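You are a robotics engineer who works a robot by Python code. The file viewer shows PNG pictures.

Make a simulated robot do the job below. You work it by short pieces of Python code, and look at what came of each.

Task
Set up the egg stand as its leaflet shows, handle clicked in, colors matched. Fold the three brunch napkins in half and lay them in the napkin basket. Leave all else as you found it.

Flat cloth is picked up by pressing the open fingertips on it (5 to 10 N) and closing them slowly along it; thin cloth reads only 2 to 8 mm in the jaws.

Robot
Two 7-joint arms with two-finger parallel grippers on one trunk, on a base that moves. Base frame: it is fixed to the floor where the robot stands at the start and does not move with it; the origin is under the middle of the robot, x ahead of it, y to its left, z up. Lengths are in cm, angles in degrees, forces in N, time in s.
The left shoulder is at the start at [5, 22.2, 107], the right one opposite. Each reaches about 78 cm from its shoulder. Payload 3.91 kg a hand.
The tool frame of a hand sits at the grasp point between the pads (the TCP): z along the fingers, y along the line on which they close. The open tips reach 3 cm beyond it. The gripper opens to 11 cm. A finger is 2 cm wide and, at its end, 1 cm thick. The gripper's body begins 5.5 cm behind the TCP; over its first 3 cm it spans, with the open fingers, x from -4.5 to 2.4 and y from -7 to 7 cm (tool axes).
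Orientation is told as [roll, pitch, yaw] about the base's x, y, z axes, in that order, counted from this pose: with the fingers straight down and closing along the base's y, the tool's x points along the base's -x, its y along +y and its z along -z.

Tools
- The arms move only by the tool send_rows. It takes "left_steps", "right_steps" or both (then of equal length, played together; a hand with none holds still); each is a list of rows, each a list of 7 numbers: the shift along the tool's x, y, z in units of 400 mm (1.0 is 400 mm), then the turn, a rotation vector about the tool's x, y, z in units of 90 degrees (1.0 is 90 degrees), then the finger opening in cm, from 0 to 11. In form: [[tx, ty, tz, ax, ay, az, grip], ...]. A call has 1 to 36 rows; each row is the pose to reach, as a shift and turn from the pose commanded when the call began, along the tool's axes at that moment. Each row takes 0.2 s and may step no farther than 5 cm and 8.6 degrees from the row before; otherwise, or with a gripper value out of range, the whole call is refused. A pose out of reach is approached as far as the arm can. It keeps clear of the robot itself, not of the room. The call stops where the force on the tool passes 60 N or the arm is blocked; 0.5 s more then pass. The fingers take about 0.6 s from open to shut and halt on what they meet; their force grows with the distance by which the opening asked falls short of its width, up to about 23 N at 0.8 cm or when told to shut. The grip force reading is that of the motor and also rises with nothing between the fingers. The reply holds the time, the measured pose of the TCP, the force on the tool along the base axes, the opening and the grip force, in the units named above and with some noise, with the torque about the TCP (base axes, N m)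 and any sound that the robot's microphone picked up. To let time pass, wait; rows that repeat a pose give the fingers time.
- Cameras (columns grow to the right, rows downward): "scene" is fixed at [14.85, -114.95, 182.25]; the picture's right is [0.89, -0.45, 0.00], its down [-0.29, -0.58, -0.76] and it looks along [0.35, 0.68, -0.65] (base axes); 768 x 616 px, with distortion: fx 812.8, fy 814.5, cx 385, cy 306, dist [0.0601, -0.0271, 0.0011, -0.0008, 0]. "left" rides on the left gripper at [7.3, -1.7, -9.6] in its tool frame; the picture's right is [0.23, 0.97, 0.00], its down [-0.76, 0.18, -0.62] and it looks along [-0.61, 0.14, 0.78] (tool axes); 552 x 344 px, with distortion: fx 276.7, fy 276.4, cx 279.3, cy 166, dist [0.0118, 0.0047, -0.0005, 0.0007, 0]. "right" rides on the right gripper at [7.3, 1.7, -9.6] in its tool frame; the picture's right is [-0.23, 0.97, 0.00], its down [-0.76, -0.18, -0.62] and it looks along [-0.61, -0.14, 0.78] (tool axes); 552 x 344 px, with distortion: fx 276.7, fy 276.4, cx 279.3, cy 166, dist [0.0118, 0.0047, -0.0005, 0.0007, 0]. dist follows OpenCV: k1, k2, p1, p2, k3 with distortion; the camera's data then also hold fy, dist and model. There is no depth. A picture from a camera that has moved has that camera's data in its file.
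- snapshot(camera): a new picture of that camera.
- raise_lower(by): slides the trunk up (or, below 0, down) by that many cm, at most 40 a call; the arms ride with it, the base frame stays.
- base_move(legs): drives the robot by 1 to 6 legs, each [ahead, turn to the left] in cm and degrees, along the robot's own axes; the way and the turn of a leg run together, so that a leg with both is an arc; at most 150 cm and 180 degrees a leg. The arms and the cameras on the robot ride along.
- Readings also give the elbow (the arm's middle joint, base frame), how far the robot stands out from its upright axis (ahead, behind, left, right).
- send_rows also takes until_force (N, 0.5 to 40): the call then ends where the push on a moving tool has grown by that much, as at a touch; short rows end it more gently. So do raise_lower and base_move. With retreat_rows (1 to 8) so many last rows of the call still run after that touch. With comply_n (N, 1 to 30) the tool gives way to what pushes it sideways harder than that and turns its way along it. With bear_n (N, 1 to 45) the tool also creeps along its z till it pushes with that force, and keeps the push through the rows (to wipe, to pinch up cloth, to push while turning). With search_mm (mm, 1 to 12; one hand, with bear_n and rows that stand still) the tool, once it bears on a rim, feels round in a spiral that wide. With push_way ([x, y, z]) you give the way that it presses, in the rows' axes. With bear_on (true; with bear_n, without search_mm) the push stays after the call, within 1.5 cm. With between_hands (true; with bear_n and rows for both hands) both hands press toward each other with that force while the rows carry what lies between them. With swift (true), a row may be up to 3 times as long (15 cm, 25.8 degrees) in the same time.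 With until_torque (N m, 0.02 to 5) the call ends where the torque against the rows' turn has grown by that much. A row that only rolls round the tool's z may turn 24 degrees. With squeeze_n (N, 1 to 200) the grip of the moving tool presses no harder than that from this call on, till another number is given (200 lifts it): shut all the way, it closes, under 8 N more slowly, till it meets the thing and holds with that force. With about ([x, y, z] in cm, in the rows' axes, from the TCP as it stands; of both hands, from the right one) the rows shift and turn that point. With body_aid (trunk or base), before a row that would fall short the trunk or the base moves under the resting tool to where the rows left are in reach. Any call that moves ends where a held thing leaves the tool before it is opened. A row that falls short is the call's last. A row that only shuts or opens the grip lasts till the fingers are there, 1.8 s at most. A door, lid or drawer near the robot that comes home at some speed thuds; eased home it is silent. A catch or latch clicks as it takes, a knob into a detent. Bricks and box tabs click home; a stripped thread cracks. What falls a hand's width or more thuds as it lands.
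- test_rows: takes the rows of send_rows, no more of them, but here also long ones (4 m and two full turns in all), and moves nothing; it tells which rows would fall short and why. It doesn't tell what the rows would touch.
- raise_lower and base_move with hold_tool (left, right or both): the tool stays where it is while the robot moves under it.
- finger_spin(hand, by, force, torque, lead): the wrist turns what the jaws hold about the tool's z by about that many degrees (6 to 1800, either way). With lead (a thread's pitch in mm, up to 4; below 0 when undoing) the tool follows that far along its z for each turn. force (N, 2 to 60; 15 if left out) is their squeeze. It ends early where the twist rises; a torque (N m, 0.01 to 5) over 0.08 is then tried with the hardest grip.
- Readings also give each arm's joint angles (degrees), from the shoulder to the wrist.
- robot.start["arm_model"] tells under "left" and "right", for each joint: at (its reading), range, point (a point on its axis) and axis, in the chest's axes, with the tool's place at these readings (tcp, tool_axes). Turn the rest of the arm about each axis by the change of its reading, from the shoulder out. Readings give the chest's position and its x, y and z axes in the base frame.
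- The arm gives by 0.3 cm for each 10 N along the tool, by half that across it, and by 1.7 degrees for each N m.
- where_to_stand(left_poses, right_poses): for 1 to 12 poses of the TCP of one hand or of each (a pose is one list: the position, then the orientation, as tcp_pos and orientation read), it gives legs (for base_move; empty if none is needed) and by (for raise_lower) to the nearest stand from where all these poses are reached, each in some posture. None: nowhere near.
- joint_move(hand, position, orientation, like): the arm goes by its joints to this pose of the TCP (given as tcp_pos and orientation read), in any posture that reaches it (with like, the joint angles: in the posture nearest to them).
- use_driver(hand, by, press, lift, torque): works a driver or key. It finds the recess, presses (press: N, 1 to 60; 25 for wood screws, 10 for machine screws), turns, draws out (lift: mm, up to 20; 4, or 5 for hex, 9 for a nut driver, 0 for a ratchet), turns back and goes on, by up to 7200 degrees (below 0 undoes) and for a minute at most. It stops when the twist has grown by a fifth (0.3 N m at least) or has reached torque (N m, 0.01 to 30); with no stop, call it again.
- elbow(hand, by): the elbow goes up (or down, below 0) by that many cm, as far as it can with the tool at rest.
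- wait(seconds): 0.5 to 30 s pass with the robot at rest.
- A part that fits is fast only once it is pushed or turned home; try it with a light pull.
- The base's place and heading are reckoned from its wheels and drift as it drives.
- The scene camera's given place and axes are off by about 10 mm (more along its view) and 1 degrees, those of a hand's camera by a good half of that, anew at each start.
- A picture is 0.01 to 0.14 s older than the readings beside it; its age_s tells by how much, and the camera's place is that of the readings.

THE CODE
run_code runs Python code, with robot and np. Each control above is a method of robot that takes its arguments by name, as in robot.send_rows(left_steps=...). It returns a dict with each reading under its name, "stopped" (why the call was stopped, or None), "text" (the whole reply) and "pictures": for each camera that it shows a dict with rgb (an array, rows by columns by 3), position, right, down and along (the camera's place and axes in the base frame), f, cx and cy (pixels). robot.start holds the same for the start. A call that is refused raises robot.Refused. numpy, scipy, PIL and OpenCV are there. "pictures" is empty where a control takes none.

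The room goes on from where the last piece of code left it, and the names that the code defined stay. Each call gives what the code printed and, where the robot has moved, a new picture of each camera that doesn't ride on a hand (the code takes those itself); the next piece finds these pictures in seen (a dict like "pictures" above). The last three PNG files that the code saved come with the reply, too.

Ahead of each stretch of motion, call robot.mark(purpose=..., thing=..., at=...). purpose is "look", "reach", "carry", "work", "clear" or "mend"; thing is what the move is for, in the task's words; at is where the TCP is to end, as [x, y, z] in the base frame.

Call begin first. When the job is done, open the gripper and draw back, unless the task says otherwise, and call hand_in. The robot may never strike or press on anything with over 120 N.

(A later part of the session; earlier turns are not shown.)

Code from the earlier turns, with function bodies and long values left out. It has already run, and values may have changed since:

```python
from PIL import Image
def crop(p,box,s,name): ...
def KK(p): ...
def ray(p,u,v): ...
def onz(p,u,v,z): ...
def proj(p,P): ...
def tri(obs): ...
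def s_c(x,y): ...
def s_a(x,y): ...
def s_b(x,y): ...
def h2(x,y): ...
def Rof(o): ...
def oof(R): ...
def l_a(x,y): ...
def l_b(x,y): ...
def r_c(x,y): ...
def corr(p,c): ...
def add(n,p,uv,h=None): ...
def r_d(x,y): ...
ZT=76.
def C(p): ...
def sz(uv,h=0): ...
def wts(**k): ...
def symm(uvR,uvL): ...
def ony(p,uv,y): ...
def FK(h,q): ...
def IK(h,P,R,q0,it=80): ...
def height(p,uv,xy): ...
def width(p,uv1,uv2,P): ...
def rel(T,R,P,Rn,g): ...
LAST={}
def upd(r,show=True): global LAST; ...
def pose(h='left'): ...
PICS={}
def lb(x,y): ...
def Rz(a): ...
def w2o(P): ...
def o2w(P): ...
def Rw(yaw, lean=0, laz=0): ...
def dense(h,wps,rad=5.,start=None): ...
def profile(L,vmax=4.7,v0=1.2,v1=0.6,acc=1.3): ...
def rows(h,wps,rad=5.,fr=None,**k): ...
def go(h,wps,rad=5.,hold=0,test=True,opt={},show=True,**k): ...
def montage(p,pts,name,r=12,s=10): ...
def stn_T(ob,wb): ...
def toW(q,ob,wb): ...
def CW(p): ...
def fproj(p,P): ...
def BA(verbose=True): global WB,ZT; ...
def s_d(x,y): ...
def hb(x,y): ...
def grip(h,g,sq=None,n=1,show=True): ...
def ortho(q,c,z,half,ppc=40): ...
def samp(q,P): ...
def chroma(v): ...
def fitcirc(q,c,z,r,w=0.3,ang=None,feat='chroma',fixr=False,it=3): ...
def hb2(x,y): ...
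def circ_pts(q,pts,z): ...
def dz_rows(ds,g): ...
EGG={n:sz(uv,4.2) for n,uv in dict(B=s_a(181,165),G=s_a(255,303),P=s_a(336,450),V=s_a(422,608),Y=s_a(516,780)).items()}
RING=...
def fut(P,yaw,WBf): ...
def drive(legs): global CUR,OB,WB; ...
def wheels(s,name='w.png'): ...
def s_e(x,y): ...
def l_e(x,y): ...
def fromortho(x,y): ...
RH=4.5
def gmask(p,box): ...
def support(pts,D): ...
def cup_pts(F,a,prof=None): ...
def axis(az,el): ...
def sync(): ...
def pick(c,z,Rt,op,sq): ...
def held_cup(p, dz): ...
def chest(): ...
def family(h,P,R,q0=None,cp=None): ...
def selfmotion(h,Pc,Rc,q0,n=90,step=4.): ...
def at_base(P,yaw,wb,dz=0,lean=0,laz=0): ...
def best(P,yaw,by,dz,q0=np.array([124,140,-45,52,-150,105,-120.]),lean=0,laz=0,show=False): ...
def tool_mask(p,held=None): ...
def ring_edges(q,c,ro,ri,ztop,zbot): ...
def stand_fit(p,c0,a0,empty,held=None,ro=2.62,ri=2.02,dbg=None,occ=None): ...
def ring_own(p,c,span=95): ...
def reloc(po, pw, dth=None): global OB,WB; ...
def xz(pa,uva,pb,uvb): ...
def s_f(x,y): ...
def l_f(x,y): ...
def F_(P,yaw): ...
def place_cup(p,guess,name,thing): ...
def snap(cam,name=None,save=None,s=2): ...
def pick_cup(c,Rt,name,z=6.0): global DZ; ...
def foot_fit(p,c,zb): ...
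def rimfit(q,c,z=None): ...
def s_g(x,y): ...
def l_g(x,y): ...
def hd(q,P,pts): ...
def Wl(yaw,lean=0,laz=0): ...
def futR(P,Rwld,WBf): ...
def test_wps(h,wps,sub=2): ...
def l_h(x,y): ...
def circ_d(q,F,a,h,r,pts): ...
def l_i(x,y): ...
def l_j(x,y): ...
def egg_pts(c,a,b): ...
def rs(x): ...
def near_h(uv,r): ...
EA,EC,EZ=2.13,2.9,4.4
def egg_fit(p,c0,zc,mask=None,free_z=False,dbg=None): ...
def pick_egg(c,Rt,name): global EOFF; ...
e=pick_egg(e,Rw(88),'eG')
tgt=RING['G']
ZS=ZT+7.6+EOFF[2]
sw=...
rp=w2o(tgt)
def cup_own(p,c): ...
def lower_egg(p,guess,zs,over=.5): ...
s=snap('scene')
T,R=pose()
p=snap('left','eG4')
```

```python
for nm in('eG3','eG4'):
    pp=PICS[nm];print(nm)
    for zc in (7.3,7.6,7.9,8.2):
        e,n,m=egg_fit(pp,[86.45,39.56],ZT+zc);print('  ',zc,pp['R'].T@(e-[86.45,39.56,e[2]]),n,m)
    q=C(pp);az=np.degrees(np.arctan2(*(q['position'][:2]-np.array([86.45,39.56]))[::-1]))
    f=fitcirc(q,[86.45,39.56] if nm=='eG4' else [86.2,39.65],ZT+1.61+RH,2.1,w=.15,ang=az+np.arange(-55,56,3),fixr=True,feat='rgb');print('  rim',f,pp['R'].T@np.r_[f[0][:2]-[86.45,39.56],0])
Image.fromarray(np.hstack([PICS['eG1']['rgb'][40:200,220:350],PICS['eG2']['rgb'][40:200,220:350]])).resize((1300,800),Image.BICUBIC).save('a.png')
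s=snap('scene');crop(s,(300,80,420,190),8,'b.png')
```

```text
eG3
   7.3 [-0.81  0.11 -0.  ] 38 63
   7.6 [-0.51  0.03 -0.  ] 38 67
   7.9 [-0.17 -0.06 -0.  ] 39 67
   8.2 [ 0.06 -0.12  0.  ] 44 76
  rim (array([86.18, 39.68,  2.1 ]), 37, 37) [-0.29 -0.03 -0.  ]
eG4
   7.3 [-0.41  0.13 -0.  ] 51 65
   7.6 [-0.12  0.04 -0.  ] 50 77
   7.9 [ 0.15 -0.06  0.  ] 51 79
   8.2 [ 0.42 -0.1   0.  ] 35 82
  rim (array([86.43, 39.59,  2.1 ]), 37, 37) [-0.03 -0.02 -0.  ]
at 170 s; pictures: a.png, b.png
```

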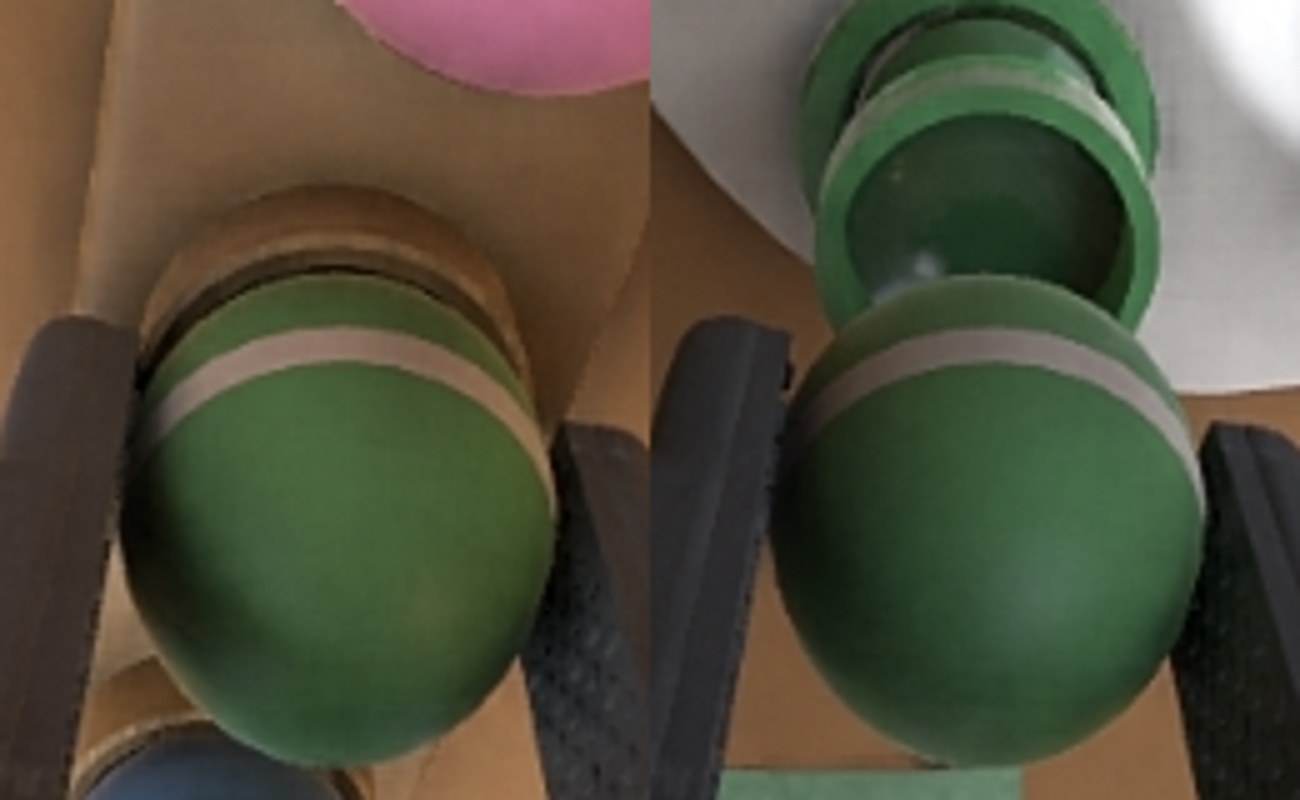

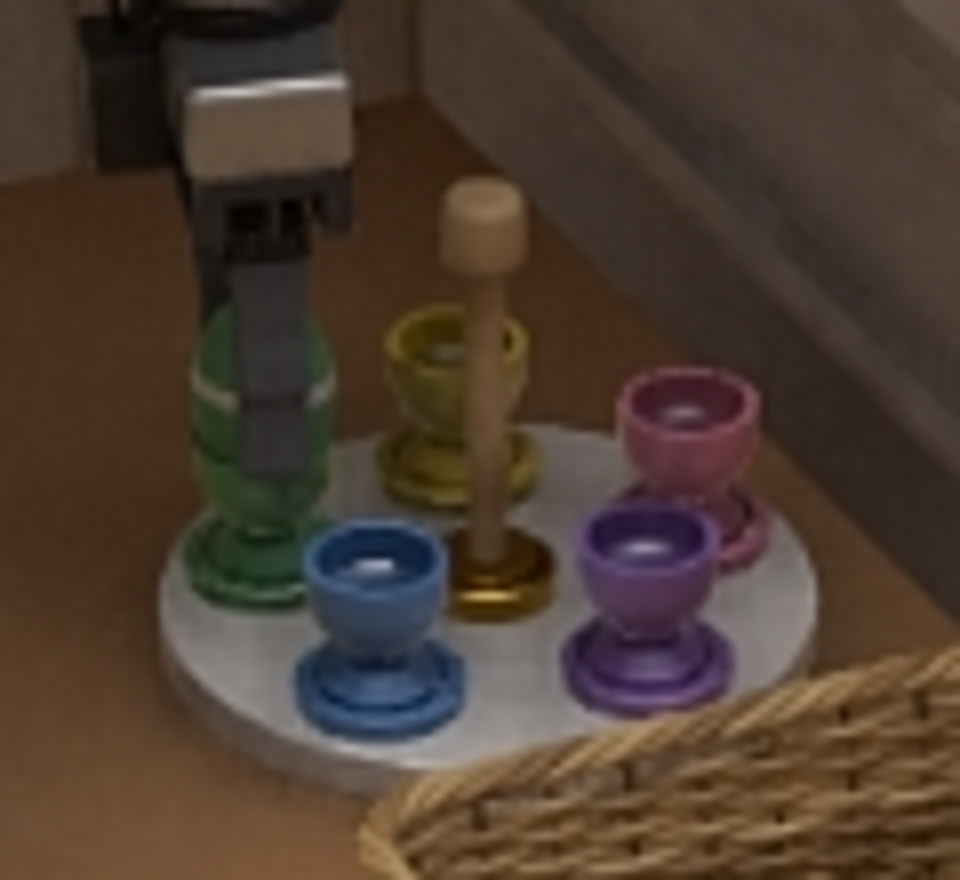

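```python
EZ=4.08
for nm in('eG0',): print(egg_fit(PICS[nm],[45.64,-37.8],ZT+EZ))
T,R=pose();e=w2o(EGG['B']);robot.mark(purpose='reach',thing='blue egg',at=[e[0],e[1],ZT+6.2])
wp=[(T+[0,0,6],R,6.0),(w2o([82.3,35,ZT+16]),Rw(155),6),(w2o([83,12,ZT+15.5]),Rw(130),6.5),(w2o([64,-17,ZT+15]),Rw(100),7.2),([e[0],e[1],ZT+12],Rw(88),7.2)]
go('left',wp,rad=7)
p=snap('left','eB0');print(egg_fit(p,e,ZT+EZ,dbg='l.png'),e)
```

```text
(array([ 45.59, -37.67,  81.79]), 69, 90)
t 175.3 stop None | base [19.3, 12.59, -94.4] chest z 107.2
  left [46.23, -31.19, 89.71] [0.0, 0.0, 83.3] F [1.2, 0.2, -0.9] gap 7.29 gf 0.1 q [-38.7, 134.1, 23.0, 108.8, -62.3, 59.2, 32.3]
  > left joints allow a turn about the tool's z of: [210.0, -150.0]
(array([ 46.32, -31.22,  81.79]), 75, 90) [ 46.54 -31.34  81.88]
at 175 s; pictures: scene, l.png
```

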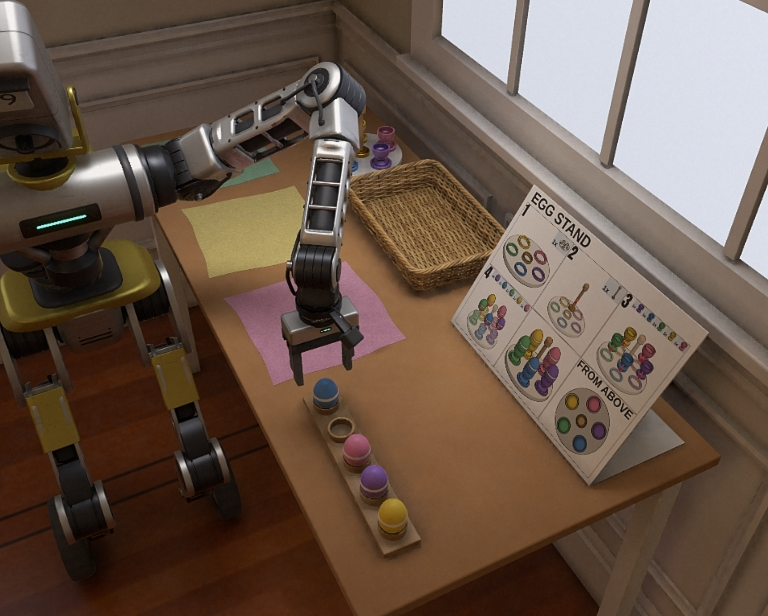

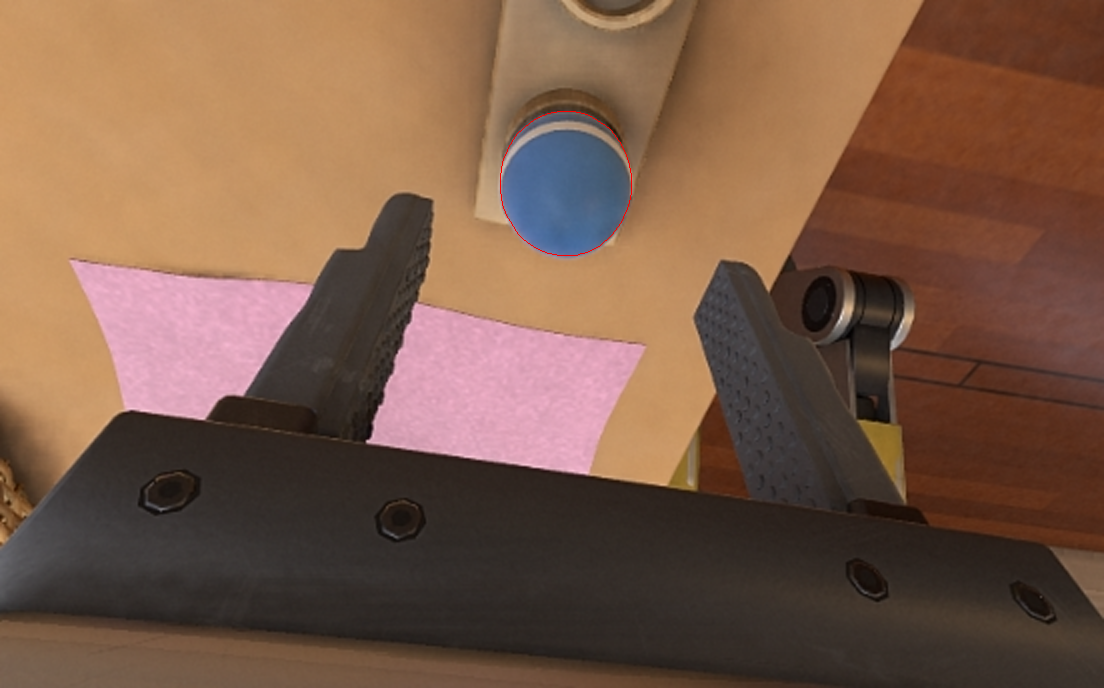

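```python
def pick_egg(c,Rt,name):
    global EOFF
    T,R=pose();z=ZT+EZ+2.15
    r=go('left',[([c[0],c[1],z+3.8],Rt,7.2),([c[0],c[1],z],Rt,7.2)],rad=1,vmax=2.5,opt=dict(until_force=7))
    if r['stopped'] or abs(r['left_tcp_pos'][2]-z)>.4: raise RuntimeError('descent blocked')
    p=snap('left');e,n,m=egg_fit(p,c,ZT+EZ);off=p['R'].T@(e-p['T']);print('offset before closing',off,n,m)
    if np.abs(off[:2]).max()>.45 or n<30: raise RuntimeError('off centre')
    grip('left',0,sq=8.5);assert 3.8<LAST['left_finger_gap']<4.4
    EOFF=np.array([off[0],0.04,off[2]]);snap('left',name+'1')
    return e
e=egg_fit(p,e,ZT+EZ)[0]
e=pick_egg(e,Rw(88),'eB')
tgt=RING['B'];T,R=pose();ZS=ZT+7.75+EOFF[2]
robot.mark(purpose='carry',thing='blue egg',at=list(w2o([*tgt[:2],ZS])))
sw=[(T+[0,0,8],R),(w2o([66,-14,ZT+16]),Rw(82)),(w2o([86,12,ZT+16]),Rw(70)),(w2o(tgt+[0,-3,16]),Rw(62)),(w2o([*tgt[:2],ZS+3.5]),Rw(60))]
go('left',sw,rad=7,vmax=4.2)
p=snap('left','eB2','l.png')
rp=w2o(tgt);Image.fromarray(ortho(C(p),rp,ZT+1.61+RH,5,100)).save('b.png');print(rp,cup_own(p,rp))
```

```text
t 178.1 stop None | base [19.3, 12.59, -94.4] chest z 107.21
  left [46.35, -31.25, 83.91] [0.0, 0.0, 83.8] F [1.6, 0.5, -1.2] gap 7.29 gf 0.1 q [-47.2, 135.8, 21.2, 108.0, -66.6, 50.4, 35.0]
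  > left joints allow a turn about the tool's z of: [210.0, -140.0]
offset before closing [-0.08  0.02  2.12] 62 89
t 180.8 stop None | base [19.3, 12.59, -94.4] chest z 107.2
  left [46.33, -31.24, 84.0] [-0.1, 0.0, 83.8] F [1.7, 0.0, -1.4] gap 4.19 gf 6.7 q [-47.0, 135.9, 21.2, 108.1, -66.6, 50.4, 35.1]
  > left joints allow a turn about the tool's z of: [210.0, -140.0]
t 186.5 stop None | base [19.3, 12.59, -94.4] chest z 107.17
  left [85.95, 31.56, 90.91] [0.2, 0.3, 55.5] F [0.6, 0.3, -1.4] gap 4.19 gf 6.8 q [50.8, 145.1, -127.4, 63.3, -26.1, 64.0, -140.8]
  > left joints allow a turn about the tool's z of: [30.0, -330.0]
[85.84 31.6  77.68] (array([85.71, 31.53,  1.81]), 16, 47)
at 187 s; pictures: scene, l.png, b.png
```

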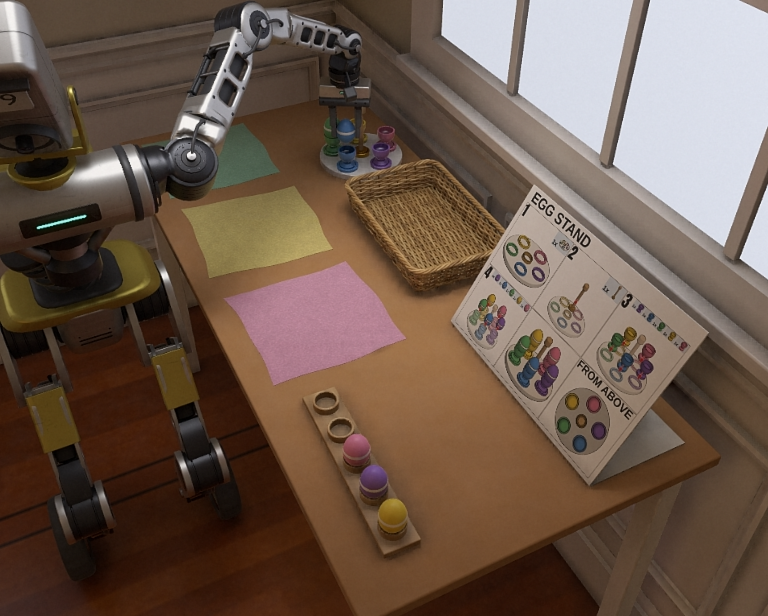

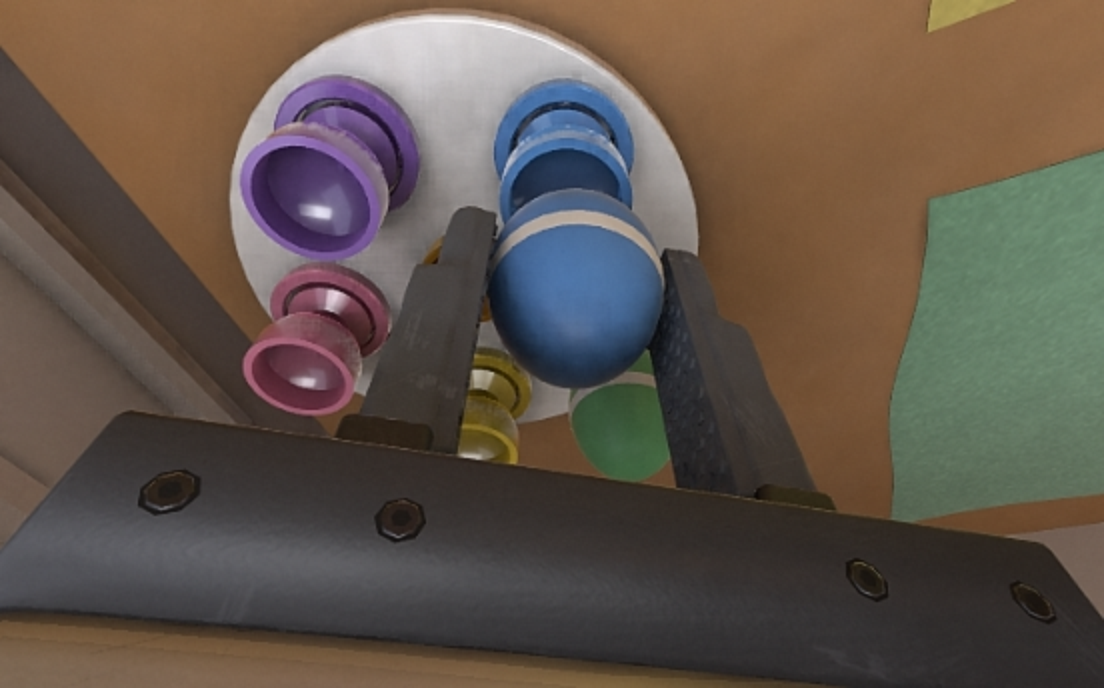

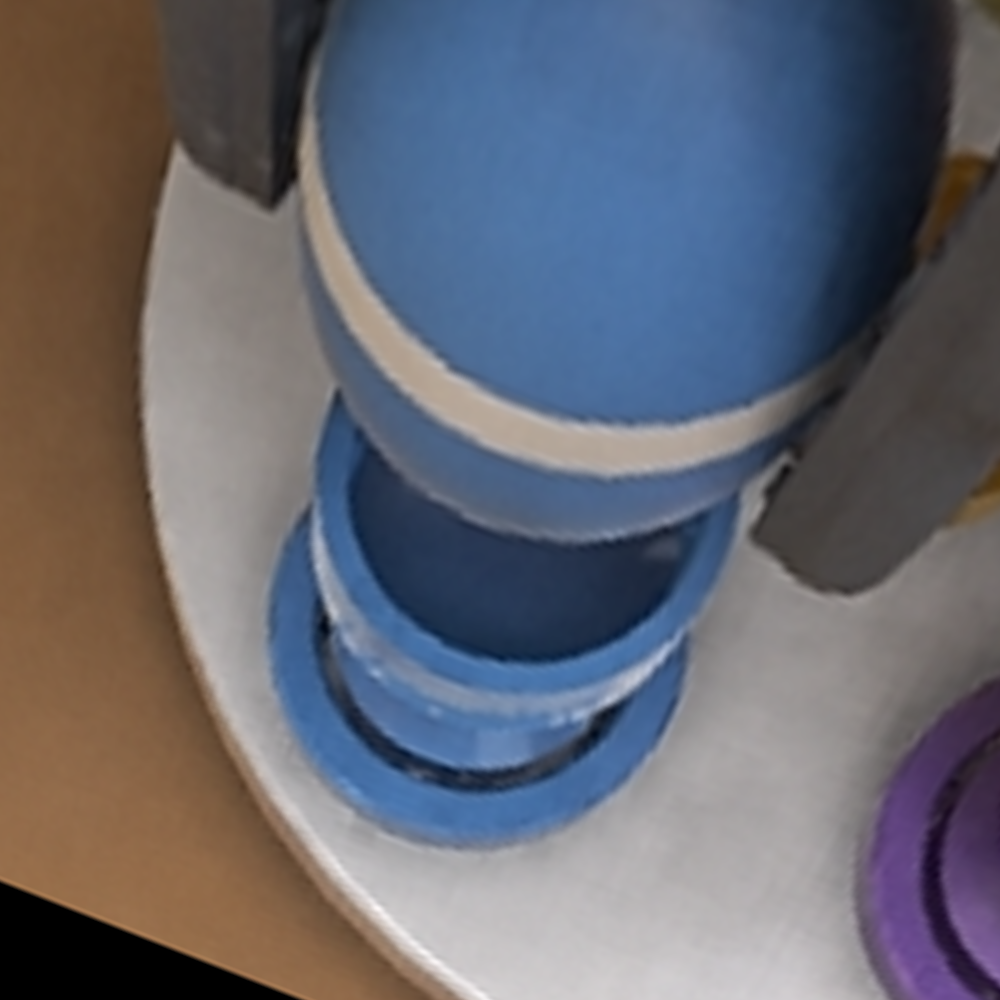

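```python
def cup_own(p,c,rng=1.2):
    q=C(p);z=ZT+1.61+RH;az=np.degrees(np.arctan2(*(q['position'][:2]-np.array(c[:2]))[::-1]))
    A=np.radians(az+np.arange(-70,71,5));D=np.stack([np.cos(A),np.sin(A)],1);g=np.arange(-rng,rng+.01,.04)
    G=np.stack(np.meshgrid(g,g),-1).reshape(-1,2)+np.array(c[:2])
    def rv(r): return samp(q,np.concatenate([G[:,None,:]+r*D[None],np.full((len(G),len(D),1),z)],-1))[0].mean(-1)
    s_=np.clip(np.minimum(rv(1.93),rv(2.0))-np.maximum(rv(1.68),rv(1.4)),-10,40).mean(1);c=G[s_.argmax()]
    return fitcirc(q,c,z,1.81,w=.12,ang=az+np.arange(-70,71,3),fixr=True,feat='rgb')
def lower_egg(p,guess,zs,thing):
    T,R=p['T'],p['R'];cu=cup_own(p,guess);print('cup',cu);assert cu[1]>.7*cu[2]
    goal=cu[0][:2]-(R@EOFF)[:2];wp=[([*goal,zs+1.8],R),([*goal,zs-.25],R)]
    f,L,_=dense('left',wp,1)
    st_=np.r_[np.linspace(0,L-.85,7)[1:],L-.55,L-.35,L-.17,L]
    r=go('left',wp,rad=1,fr=st_/L,opt=dict(until_force=5))
    h=r['left_tcp_pos'][2]-EOFF[2]-ZT;print('egg centre over table',h);snap('left','pre')
    if h>8.15: raise RuntimeError('stopped high')
    robot.mark(purpose='clear',thing=thing,at=list(T+[0,0,4]));grip('left',6.0,sq=200,show=False);p=snap('left','post')
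    Image.fromarray(np.hstack([PICS['pre']['rgb'][40:200,220:350],p['rgb'][40:200,220:350]])).resize((1300,800),Image.BICUBIC).save('a.png')
    return cu[0][:2]
print(cup_own(p,rp))
c=lower_egg(p,rp,ZS,'blue egg')
```

```text
(array([86.12, 31.77,  1.81]), 47, 47)
cup (array([86.12, 31.77,  1.81]), 47, 47)
t 189.3 stop stopped in row 10 (left hand): the force on the tool changed by as much as was asked; the commanded pose now lies on the row's line, as far along as the tool got | base [19.3, 12.59, -94.4] chest z 107.17
  left [86.14, 31.7, 87.64] [0.2, 0.2, 55.5] F [2.1, -0.1, -0.6] gap 4.19 gf 7.0 q [54.9, 143.2, -130.3, 62.7, -27.5, 60.8, -140.2]
  > left joints allow a turn about the tool's z of: [30.0, -330.0]
  > stopped in row 10 (left hand): the force on the tool changed by as much as was asked; the commanded pose now lies on the row's line, as far along as the tool got
egg centre over table 7.810000000000002
at 190 s; pictures: scene, a.png
```

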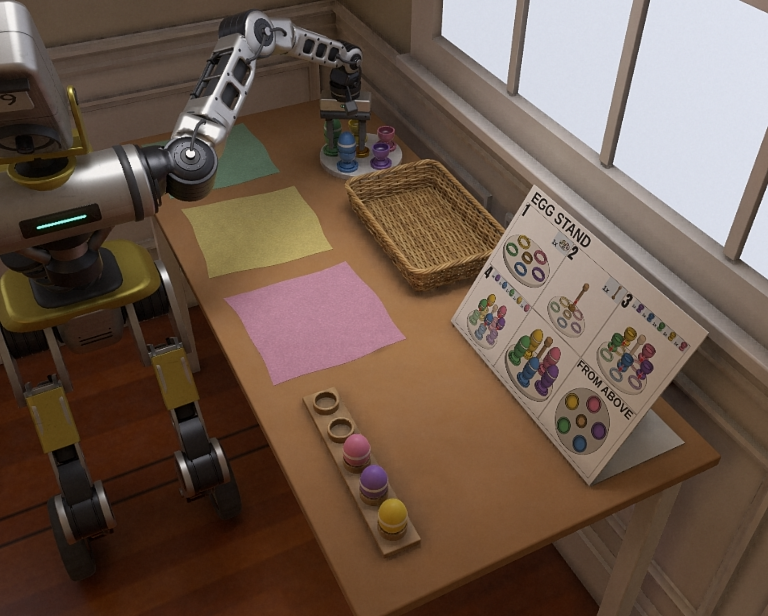

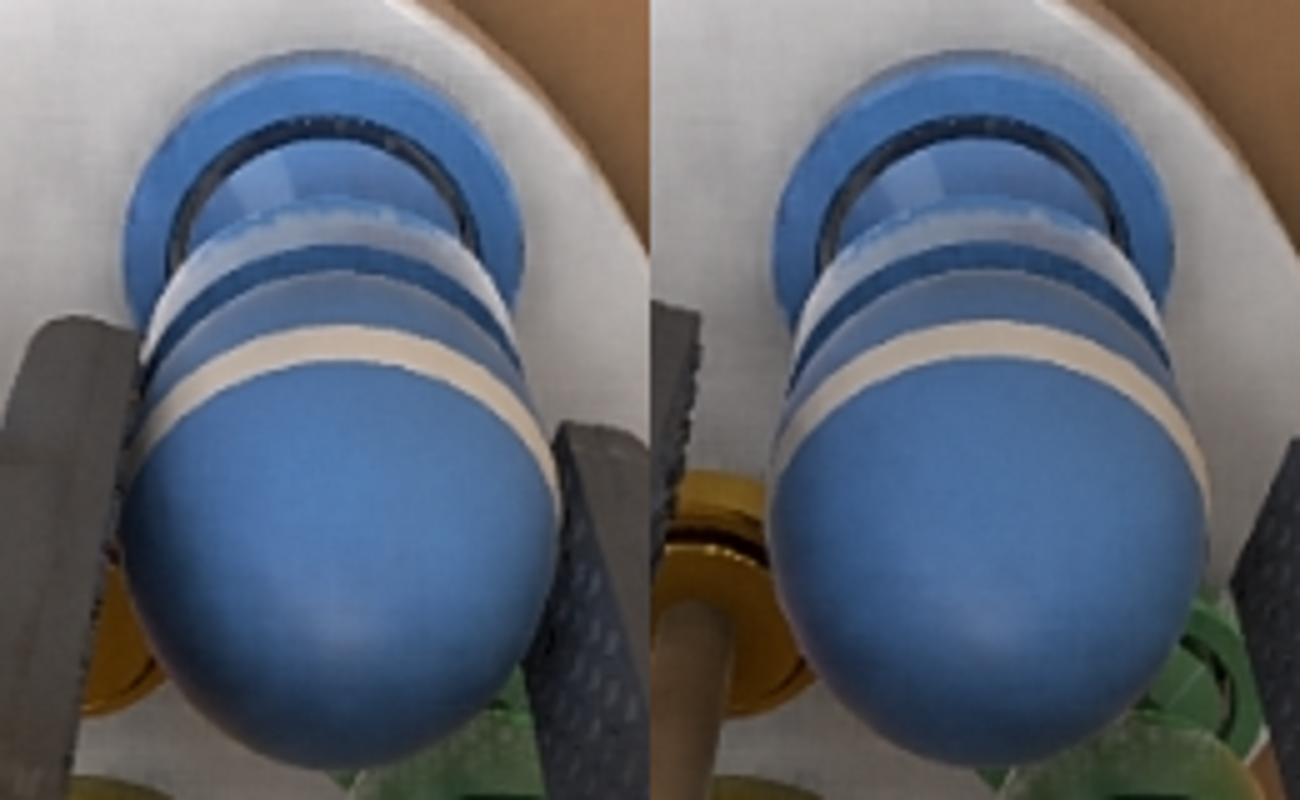

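```python
T,R=pose();e=w2o(EGG['V'])+[-.2,.1,0];robot.mark(purpose='reach',thing='purple egg',at=[e[0],e[1],ZT+6.2])
wp=[(T+[0,0,6],R,6.0),(w2o([83,28,ZT+15.8]),Rw(63),6),(w2o([82,5,ZT+15.5]),Rw(72),6.5),(w2o([62,-30,ZT+14.5]),Rw(84),7.2),([e[0],e[1],ZT+12],Rw(88),7.2)]
print(robot.test_rows(left_steps=rows('left',wp+[([e[0],e[1]-.4,ZT+6.2],Rw(88),7.2)],rad=7))['text'])
go('left',wp,rad=7)
p=snap('left','eV0');print(egg_fit(p,e,ZT+EZ,dbg='l.png'),e)
```

```text
left hand would fall short: row 23, 24, 25, 26, 27 (row 23: joint 1, 2 at its end (1 is at the shoulder); short by 1.5 cm and 0.0 degrees; another posture of the arm reaches the last pose; with body_aid the robot looks for a place from which the rows are in reach)
TEST: left hand would fall short: row 23, 24, 25 (row 23: joint 1, 2 at its end (1 is at the shoulder); short by 3.1 cm and 1.0 degrees; another posture of the arm reaches the last pose; with body_aid the robot looks for a place from which the rows are in reach)
Traceback (most recent call last):
  File "code76", line 5, in <module>
    go('left',wp,rad=7)
    ~~^^^^^^^^^^^^^^^^^
  File "code13", line 43, in go
    if 'every row is in reach' not in t: print('TEST:',t);raise RuntimeError('not in reach')
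                                                          ^^^^^^^^^^^^^^^^^^^^^^^^^^^^^^^^^^
RuntimeError: not in reach
at 190 s; pictures: scene
```

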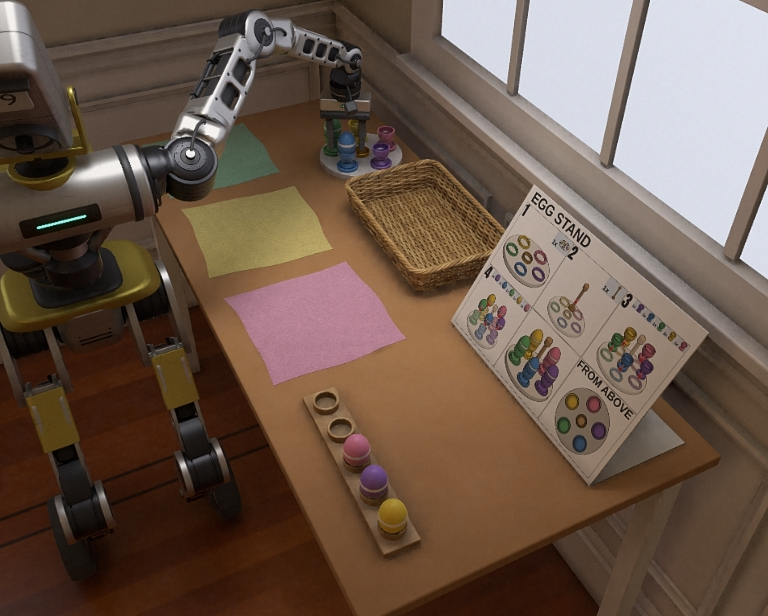

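```python
def try_paths(c,tail=[],rad=7):
    ok=[]
    for k,wp in c.items():
        try: t=robot.test_rows(left_steps=rows('left',wp+tail,rad=rad))['text']
        except Exception as ex: t=str(ex)
        print(k,t[:150]);
        if 'every row' in t: ok.append(k)
    return ok
cands={}
for k,(m1,m2) in enumerate([([87,8],[66,-26]),([91,8],[68,-28]),([94,8],[70,-28]),([88,12],[69,-22]),([92,14],[72,-26])]):
    cands[k]=[(T+[0,0,6],R,6.0),(w2o([84,29,ZT+15.8]),Rw(63),6),(w2o([*m1,ZT+15]),Rw(72),6.5),(w2o([*m2,ZT+14]),Rw(84),7.2),([e[0],e[1],ZT+12],Rw(88),7.2)]
try_paths(cands,[([e[0],e[1]-.4,ZT+6.2],Rw(88),7.2)])
```

```text
0 left hand would fall short: row 23, 24, 25, 26, 27 (row 23: joint 1, 2 at its end (1 is at the shoulder); short by 1.3 cm and 0.0 degrees; another pos
1 every row is in reach
2 left hand would fall short: row 25, 26, 27, 28, 29 (row 25: joint 1, 2 at its end (1 is at the shoulder); short by 2.2 cm and 0.0 degrees; another pos
3 every row is in reach
4 left hand would fall short: row 24, 25, 26, 27, 28 (row 24: joint 1, 2 at its end (1 is at the shoulder); short by 2.0 cm and 0.0 degrees; another pos
at 190 s; pictures: scene
```

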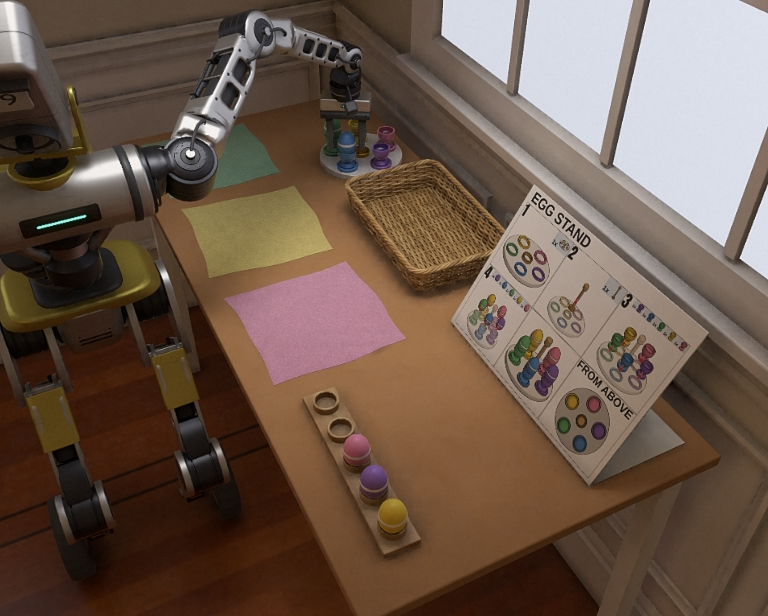

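```python
go('left',cands[3],rad=7)
p=snap('left','eV0');print(egg_fit(p,e,ZT+EZ,dbg='l.png'),e)
```

```text
t 198.3 stop None | base [19.3, 12.59, -94.4] chest z 107.17
  left [44.16, -50.68, 89.51] [-0.2, 0.0, 83.6] F [-0.4, 1.2, -0.6] gap 7.2 gf 0.0 q [90.5, 26.4, -87.4, 38.7, -92.1, 92.2, 10.2]
  > left joints allow a turn about the tool's z of: [180.0, -160.0]
(array([ 44.11, -50.53,  81.79]), 59, 89) [ 44.18 -50.7   81.88]
at 198 s; pictures: scene, l.png
```

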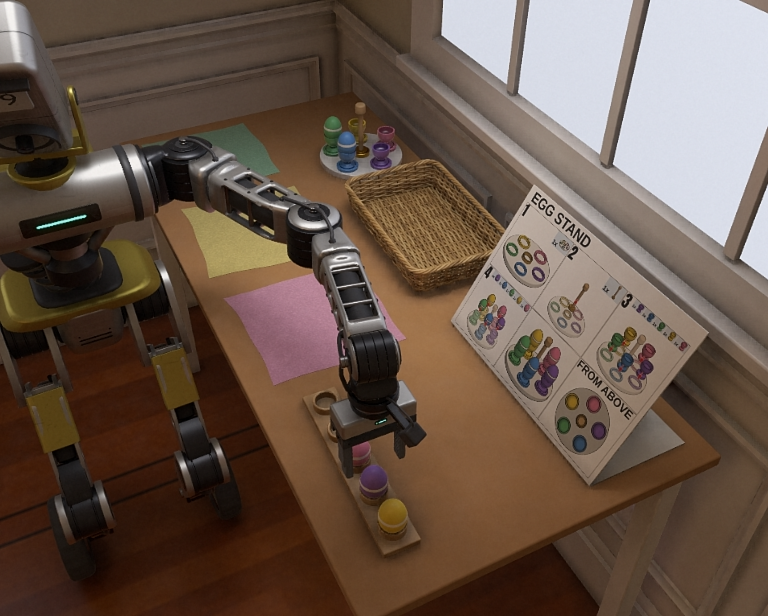

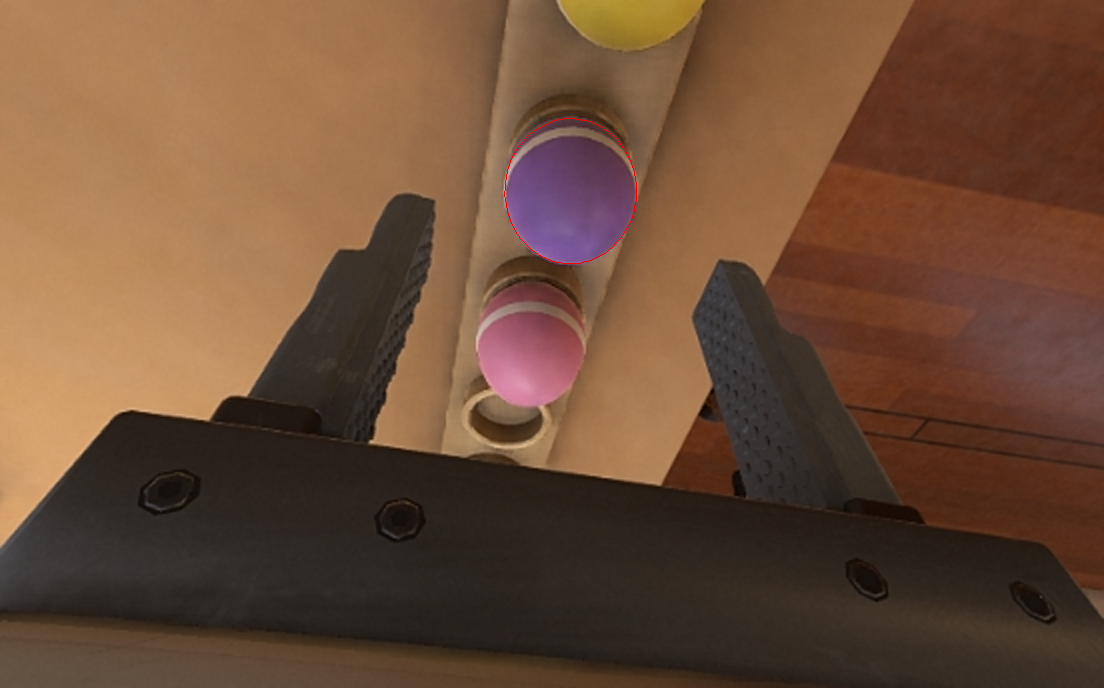

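```python
e=egg_fit(p,e,ZT+EZ)[0]
e=pick_egg(e,Rw(88),'eV')
tgt=RING['V'];T,R=pose();ZS=ZT+7.75+EOFF[2]
robot.mark(purpose='carry',thing='purple egg',at=list(w2o([*tgt[:2],ZS])))
cands={k:[(T+[0,0,8],R),(w2o([*m1,ZT+15.5]),Rw(93)),(w2o([*m2,ZT+15.5]),Rw(102)),(w2o(tgt+[0,-3,15.5]),Rw(108)),(w2o([*tgt[:2],ZS+3.5]),Rw(109))] for k,(m1,m2) in enumerate([([66,-24],[85,8]),([68,-24],[88,8]),([70,-26],[91,8])])}
ok=try_paths(cands,[(w2o([tgt[0]+.3,tgt[1]+.3,ZS-.3]),Rw(109))])
go('left',cands[ok[0]],rad=7,vmax=4.2)
p=snap('left','eV2','l.png')
rp=w2o(tgt);cu=cup_own(p,rp);print(rp,cu);Image.fromarray(ortho(C(p),cu[0],ZT+1.61+RH,5,80)).save('b.png')
```

```text
t 200.9 stop None | base [19.3, 12.59, -94.4] chest z 107.17
  left [44.1, -50.55, 83.99] [-0.2, 0.0, 83.6] F [0.8, -0.2, -1.1] gap 7.2 gf 0.1 q [85.1, 26.4, -88.0, 38.8, -92.8, 86.4, 10.4]
  > left joints allow a turn about the tool's z of: [180.0, -160.0]
offset before closing [-0.03  0.02  2.2 ] 53 86
t 203.8 stop None | base [19.3, 12.59, -94.4] chest z 107.17
  left [44.15, -50.57, 83.93] [0.2, -0.1, 83.7] F [0.6, 0.4, -0.8] gap 4.19 gf 6.7 q [85.0, 26.2, -87.8, 38.0, -92.6, 86.5, 9.8]
  > left joints allow a turn about the tool's z of: [180.0, -160.0]
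0 every row is in reach
1 every row is in reach
2 every row is in reach
t 209.9 stop None | base [19.3, 12.59, -94.4] chest z 107.17
  left [93.38, 28.52, 91.18] [0.0, -0.2, 104.2] F [1.2, 0.5, -2.0] gap 4.19 gf 6.9 q [87.1, 134.7, -84.2, 34.5, -92.2, 93.8, -81.6]
  > left joints allow a turn about the tool's z of: [90.0, -250.0]
[93.25 28.61 77.68] (array([93.33, 28.79,  1.81]), 47, 47)
at 210 s; pictures: scene, l.png, b.png
```

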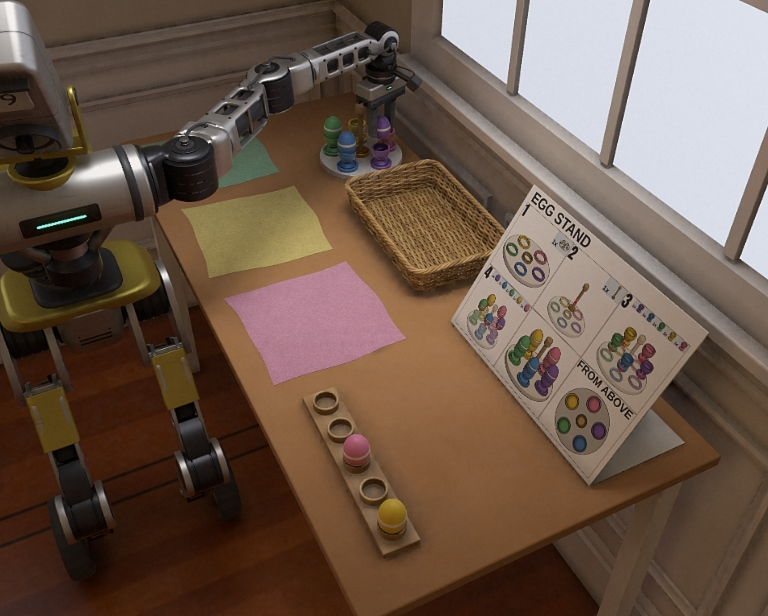

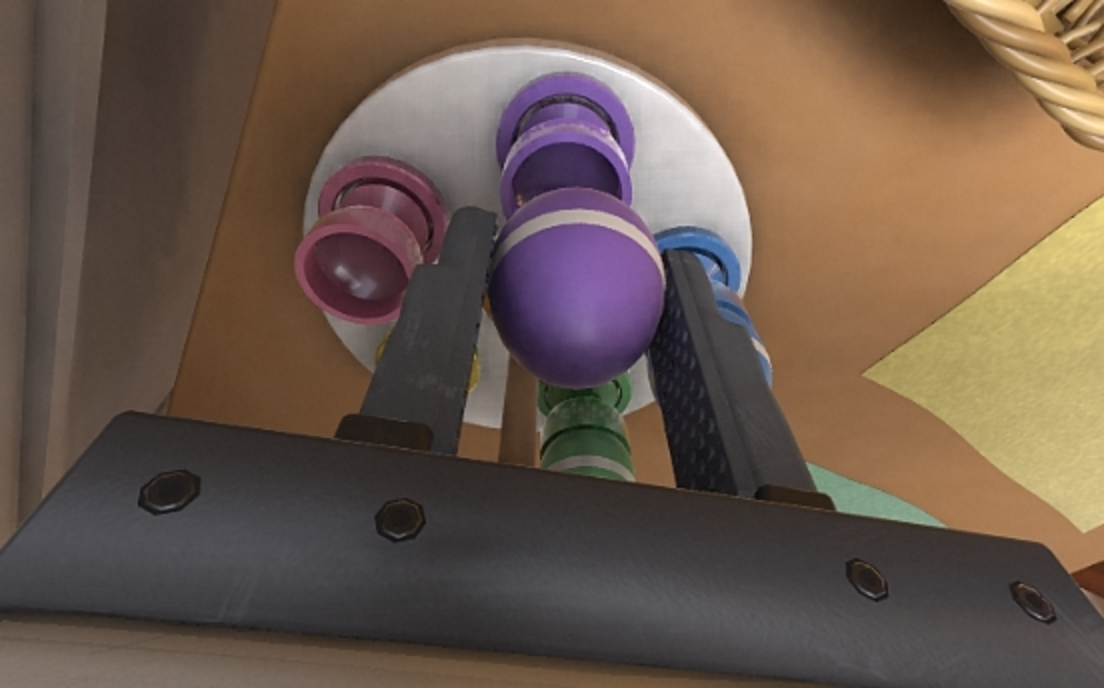

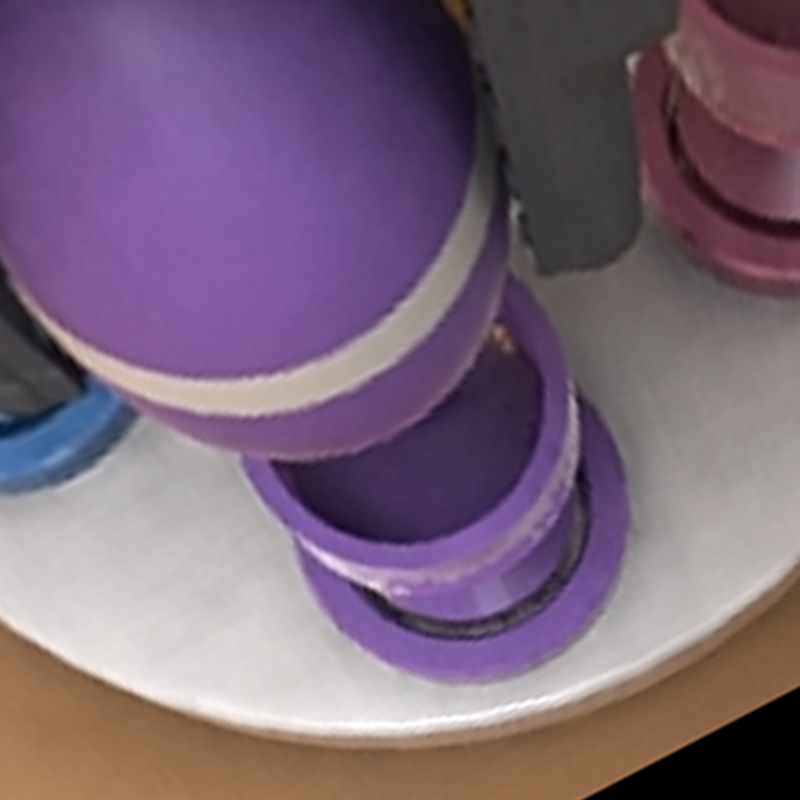

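```python
c=lower_egg(p,rp,ZS,'purple egg')
T,R=pose();e=w2o(EGG['P'])+[-.25,.2,0];robot.mark(purpose='reach',thing='pink egg',at=[e[0],e[1],ZT+6.2])
cands={k:[(T+[0,0,5.8],R,6.0),(w2o([89,27,ZT+15.6]),Rw(107),6),(w2o([*m1,ZT+15]),Rw(101),6.5),(w2o([*m2,ZT+14]),Rw(92),7.2),([e[0],e[1],ZT+12],Rw(88),7.2)] for k,(m1,m2) in enumerate([([82,5],[62,-24]),([86,6],[66,-24]),([89,8],[68,-26])])}
ok=try_paths(cands,[([e[0],e[1]-.4,ZT+6.2],Rw(88),7.2)])
go('left',cands[ok[0]],rad=7)
p=snap('left','eP0');print(egg_fit(p,e,ZT+EZ,dbg='l.png'),e)
```

```text
cup (array([93.33, 28.79,  1.81]), 47, 47)
t 212.1 stop None | base [19.31, 12.59, -94.4] chest z 107.18
  left [93.38, 28.74, 87.6] [-0.1, -0.2, 104.3] F [1.7, 0.2, 1.9] gap 4.19 gf 6.9 q [92.1, 134.8, -88.7, 34.4, -93.4, 90.4, -81.9]
  > left joints allow a turn about the tool's z of: [90.0, -250.0]
egg centre over table 7.690068053996768
0 every row is in reach
1 every row is in reach
2 every row is in reach
t 217.9 stop None | base [19.3, 12.59, -94.4] chest z 107.23
  left [45.13, -44.23, 90.03] [-0.3, 0.3, 83.9] F [0.9, 0.7, -1.4] gap 7.2 gf 0.1 q [87.1, 43.3, -81.3, 70.6, -94.6, 95.4, 25.1]
  > left joints allow a turn about the tool's z of: [190.0, -140.0]
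(array([ 44.76, -44.1 ,  81.79]), 58, 85) [ 44.85 -44.12  81.88]
at 218 s; pictures: scene, a.png, l.png
```

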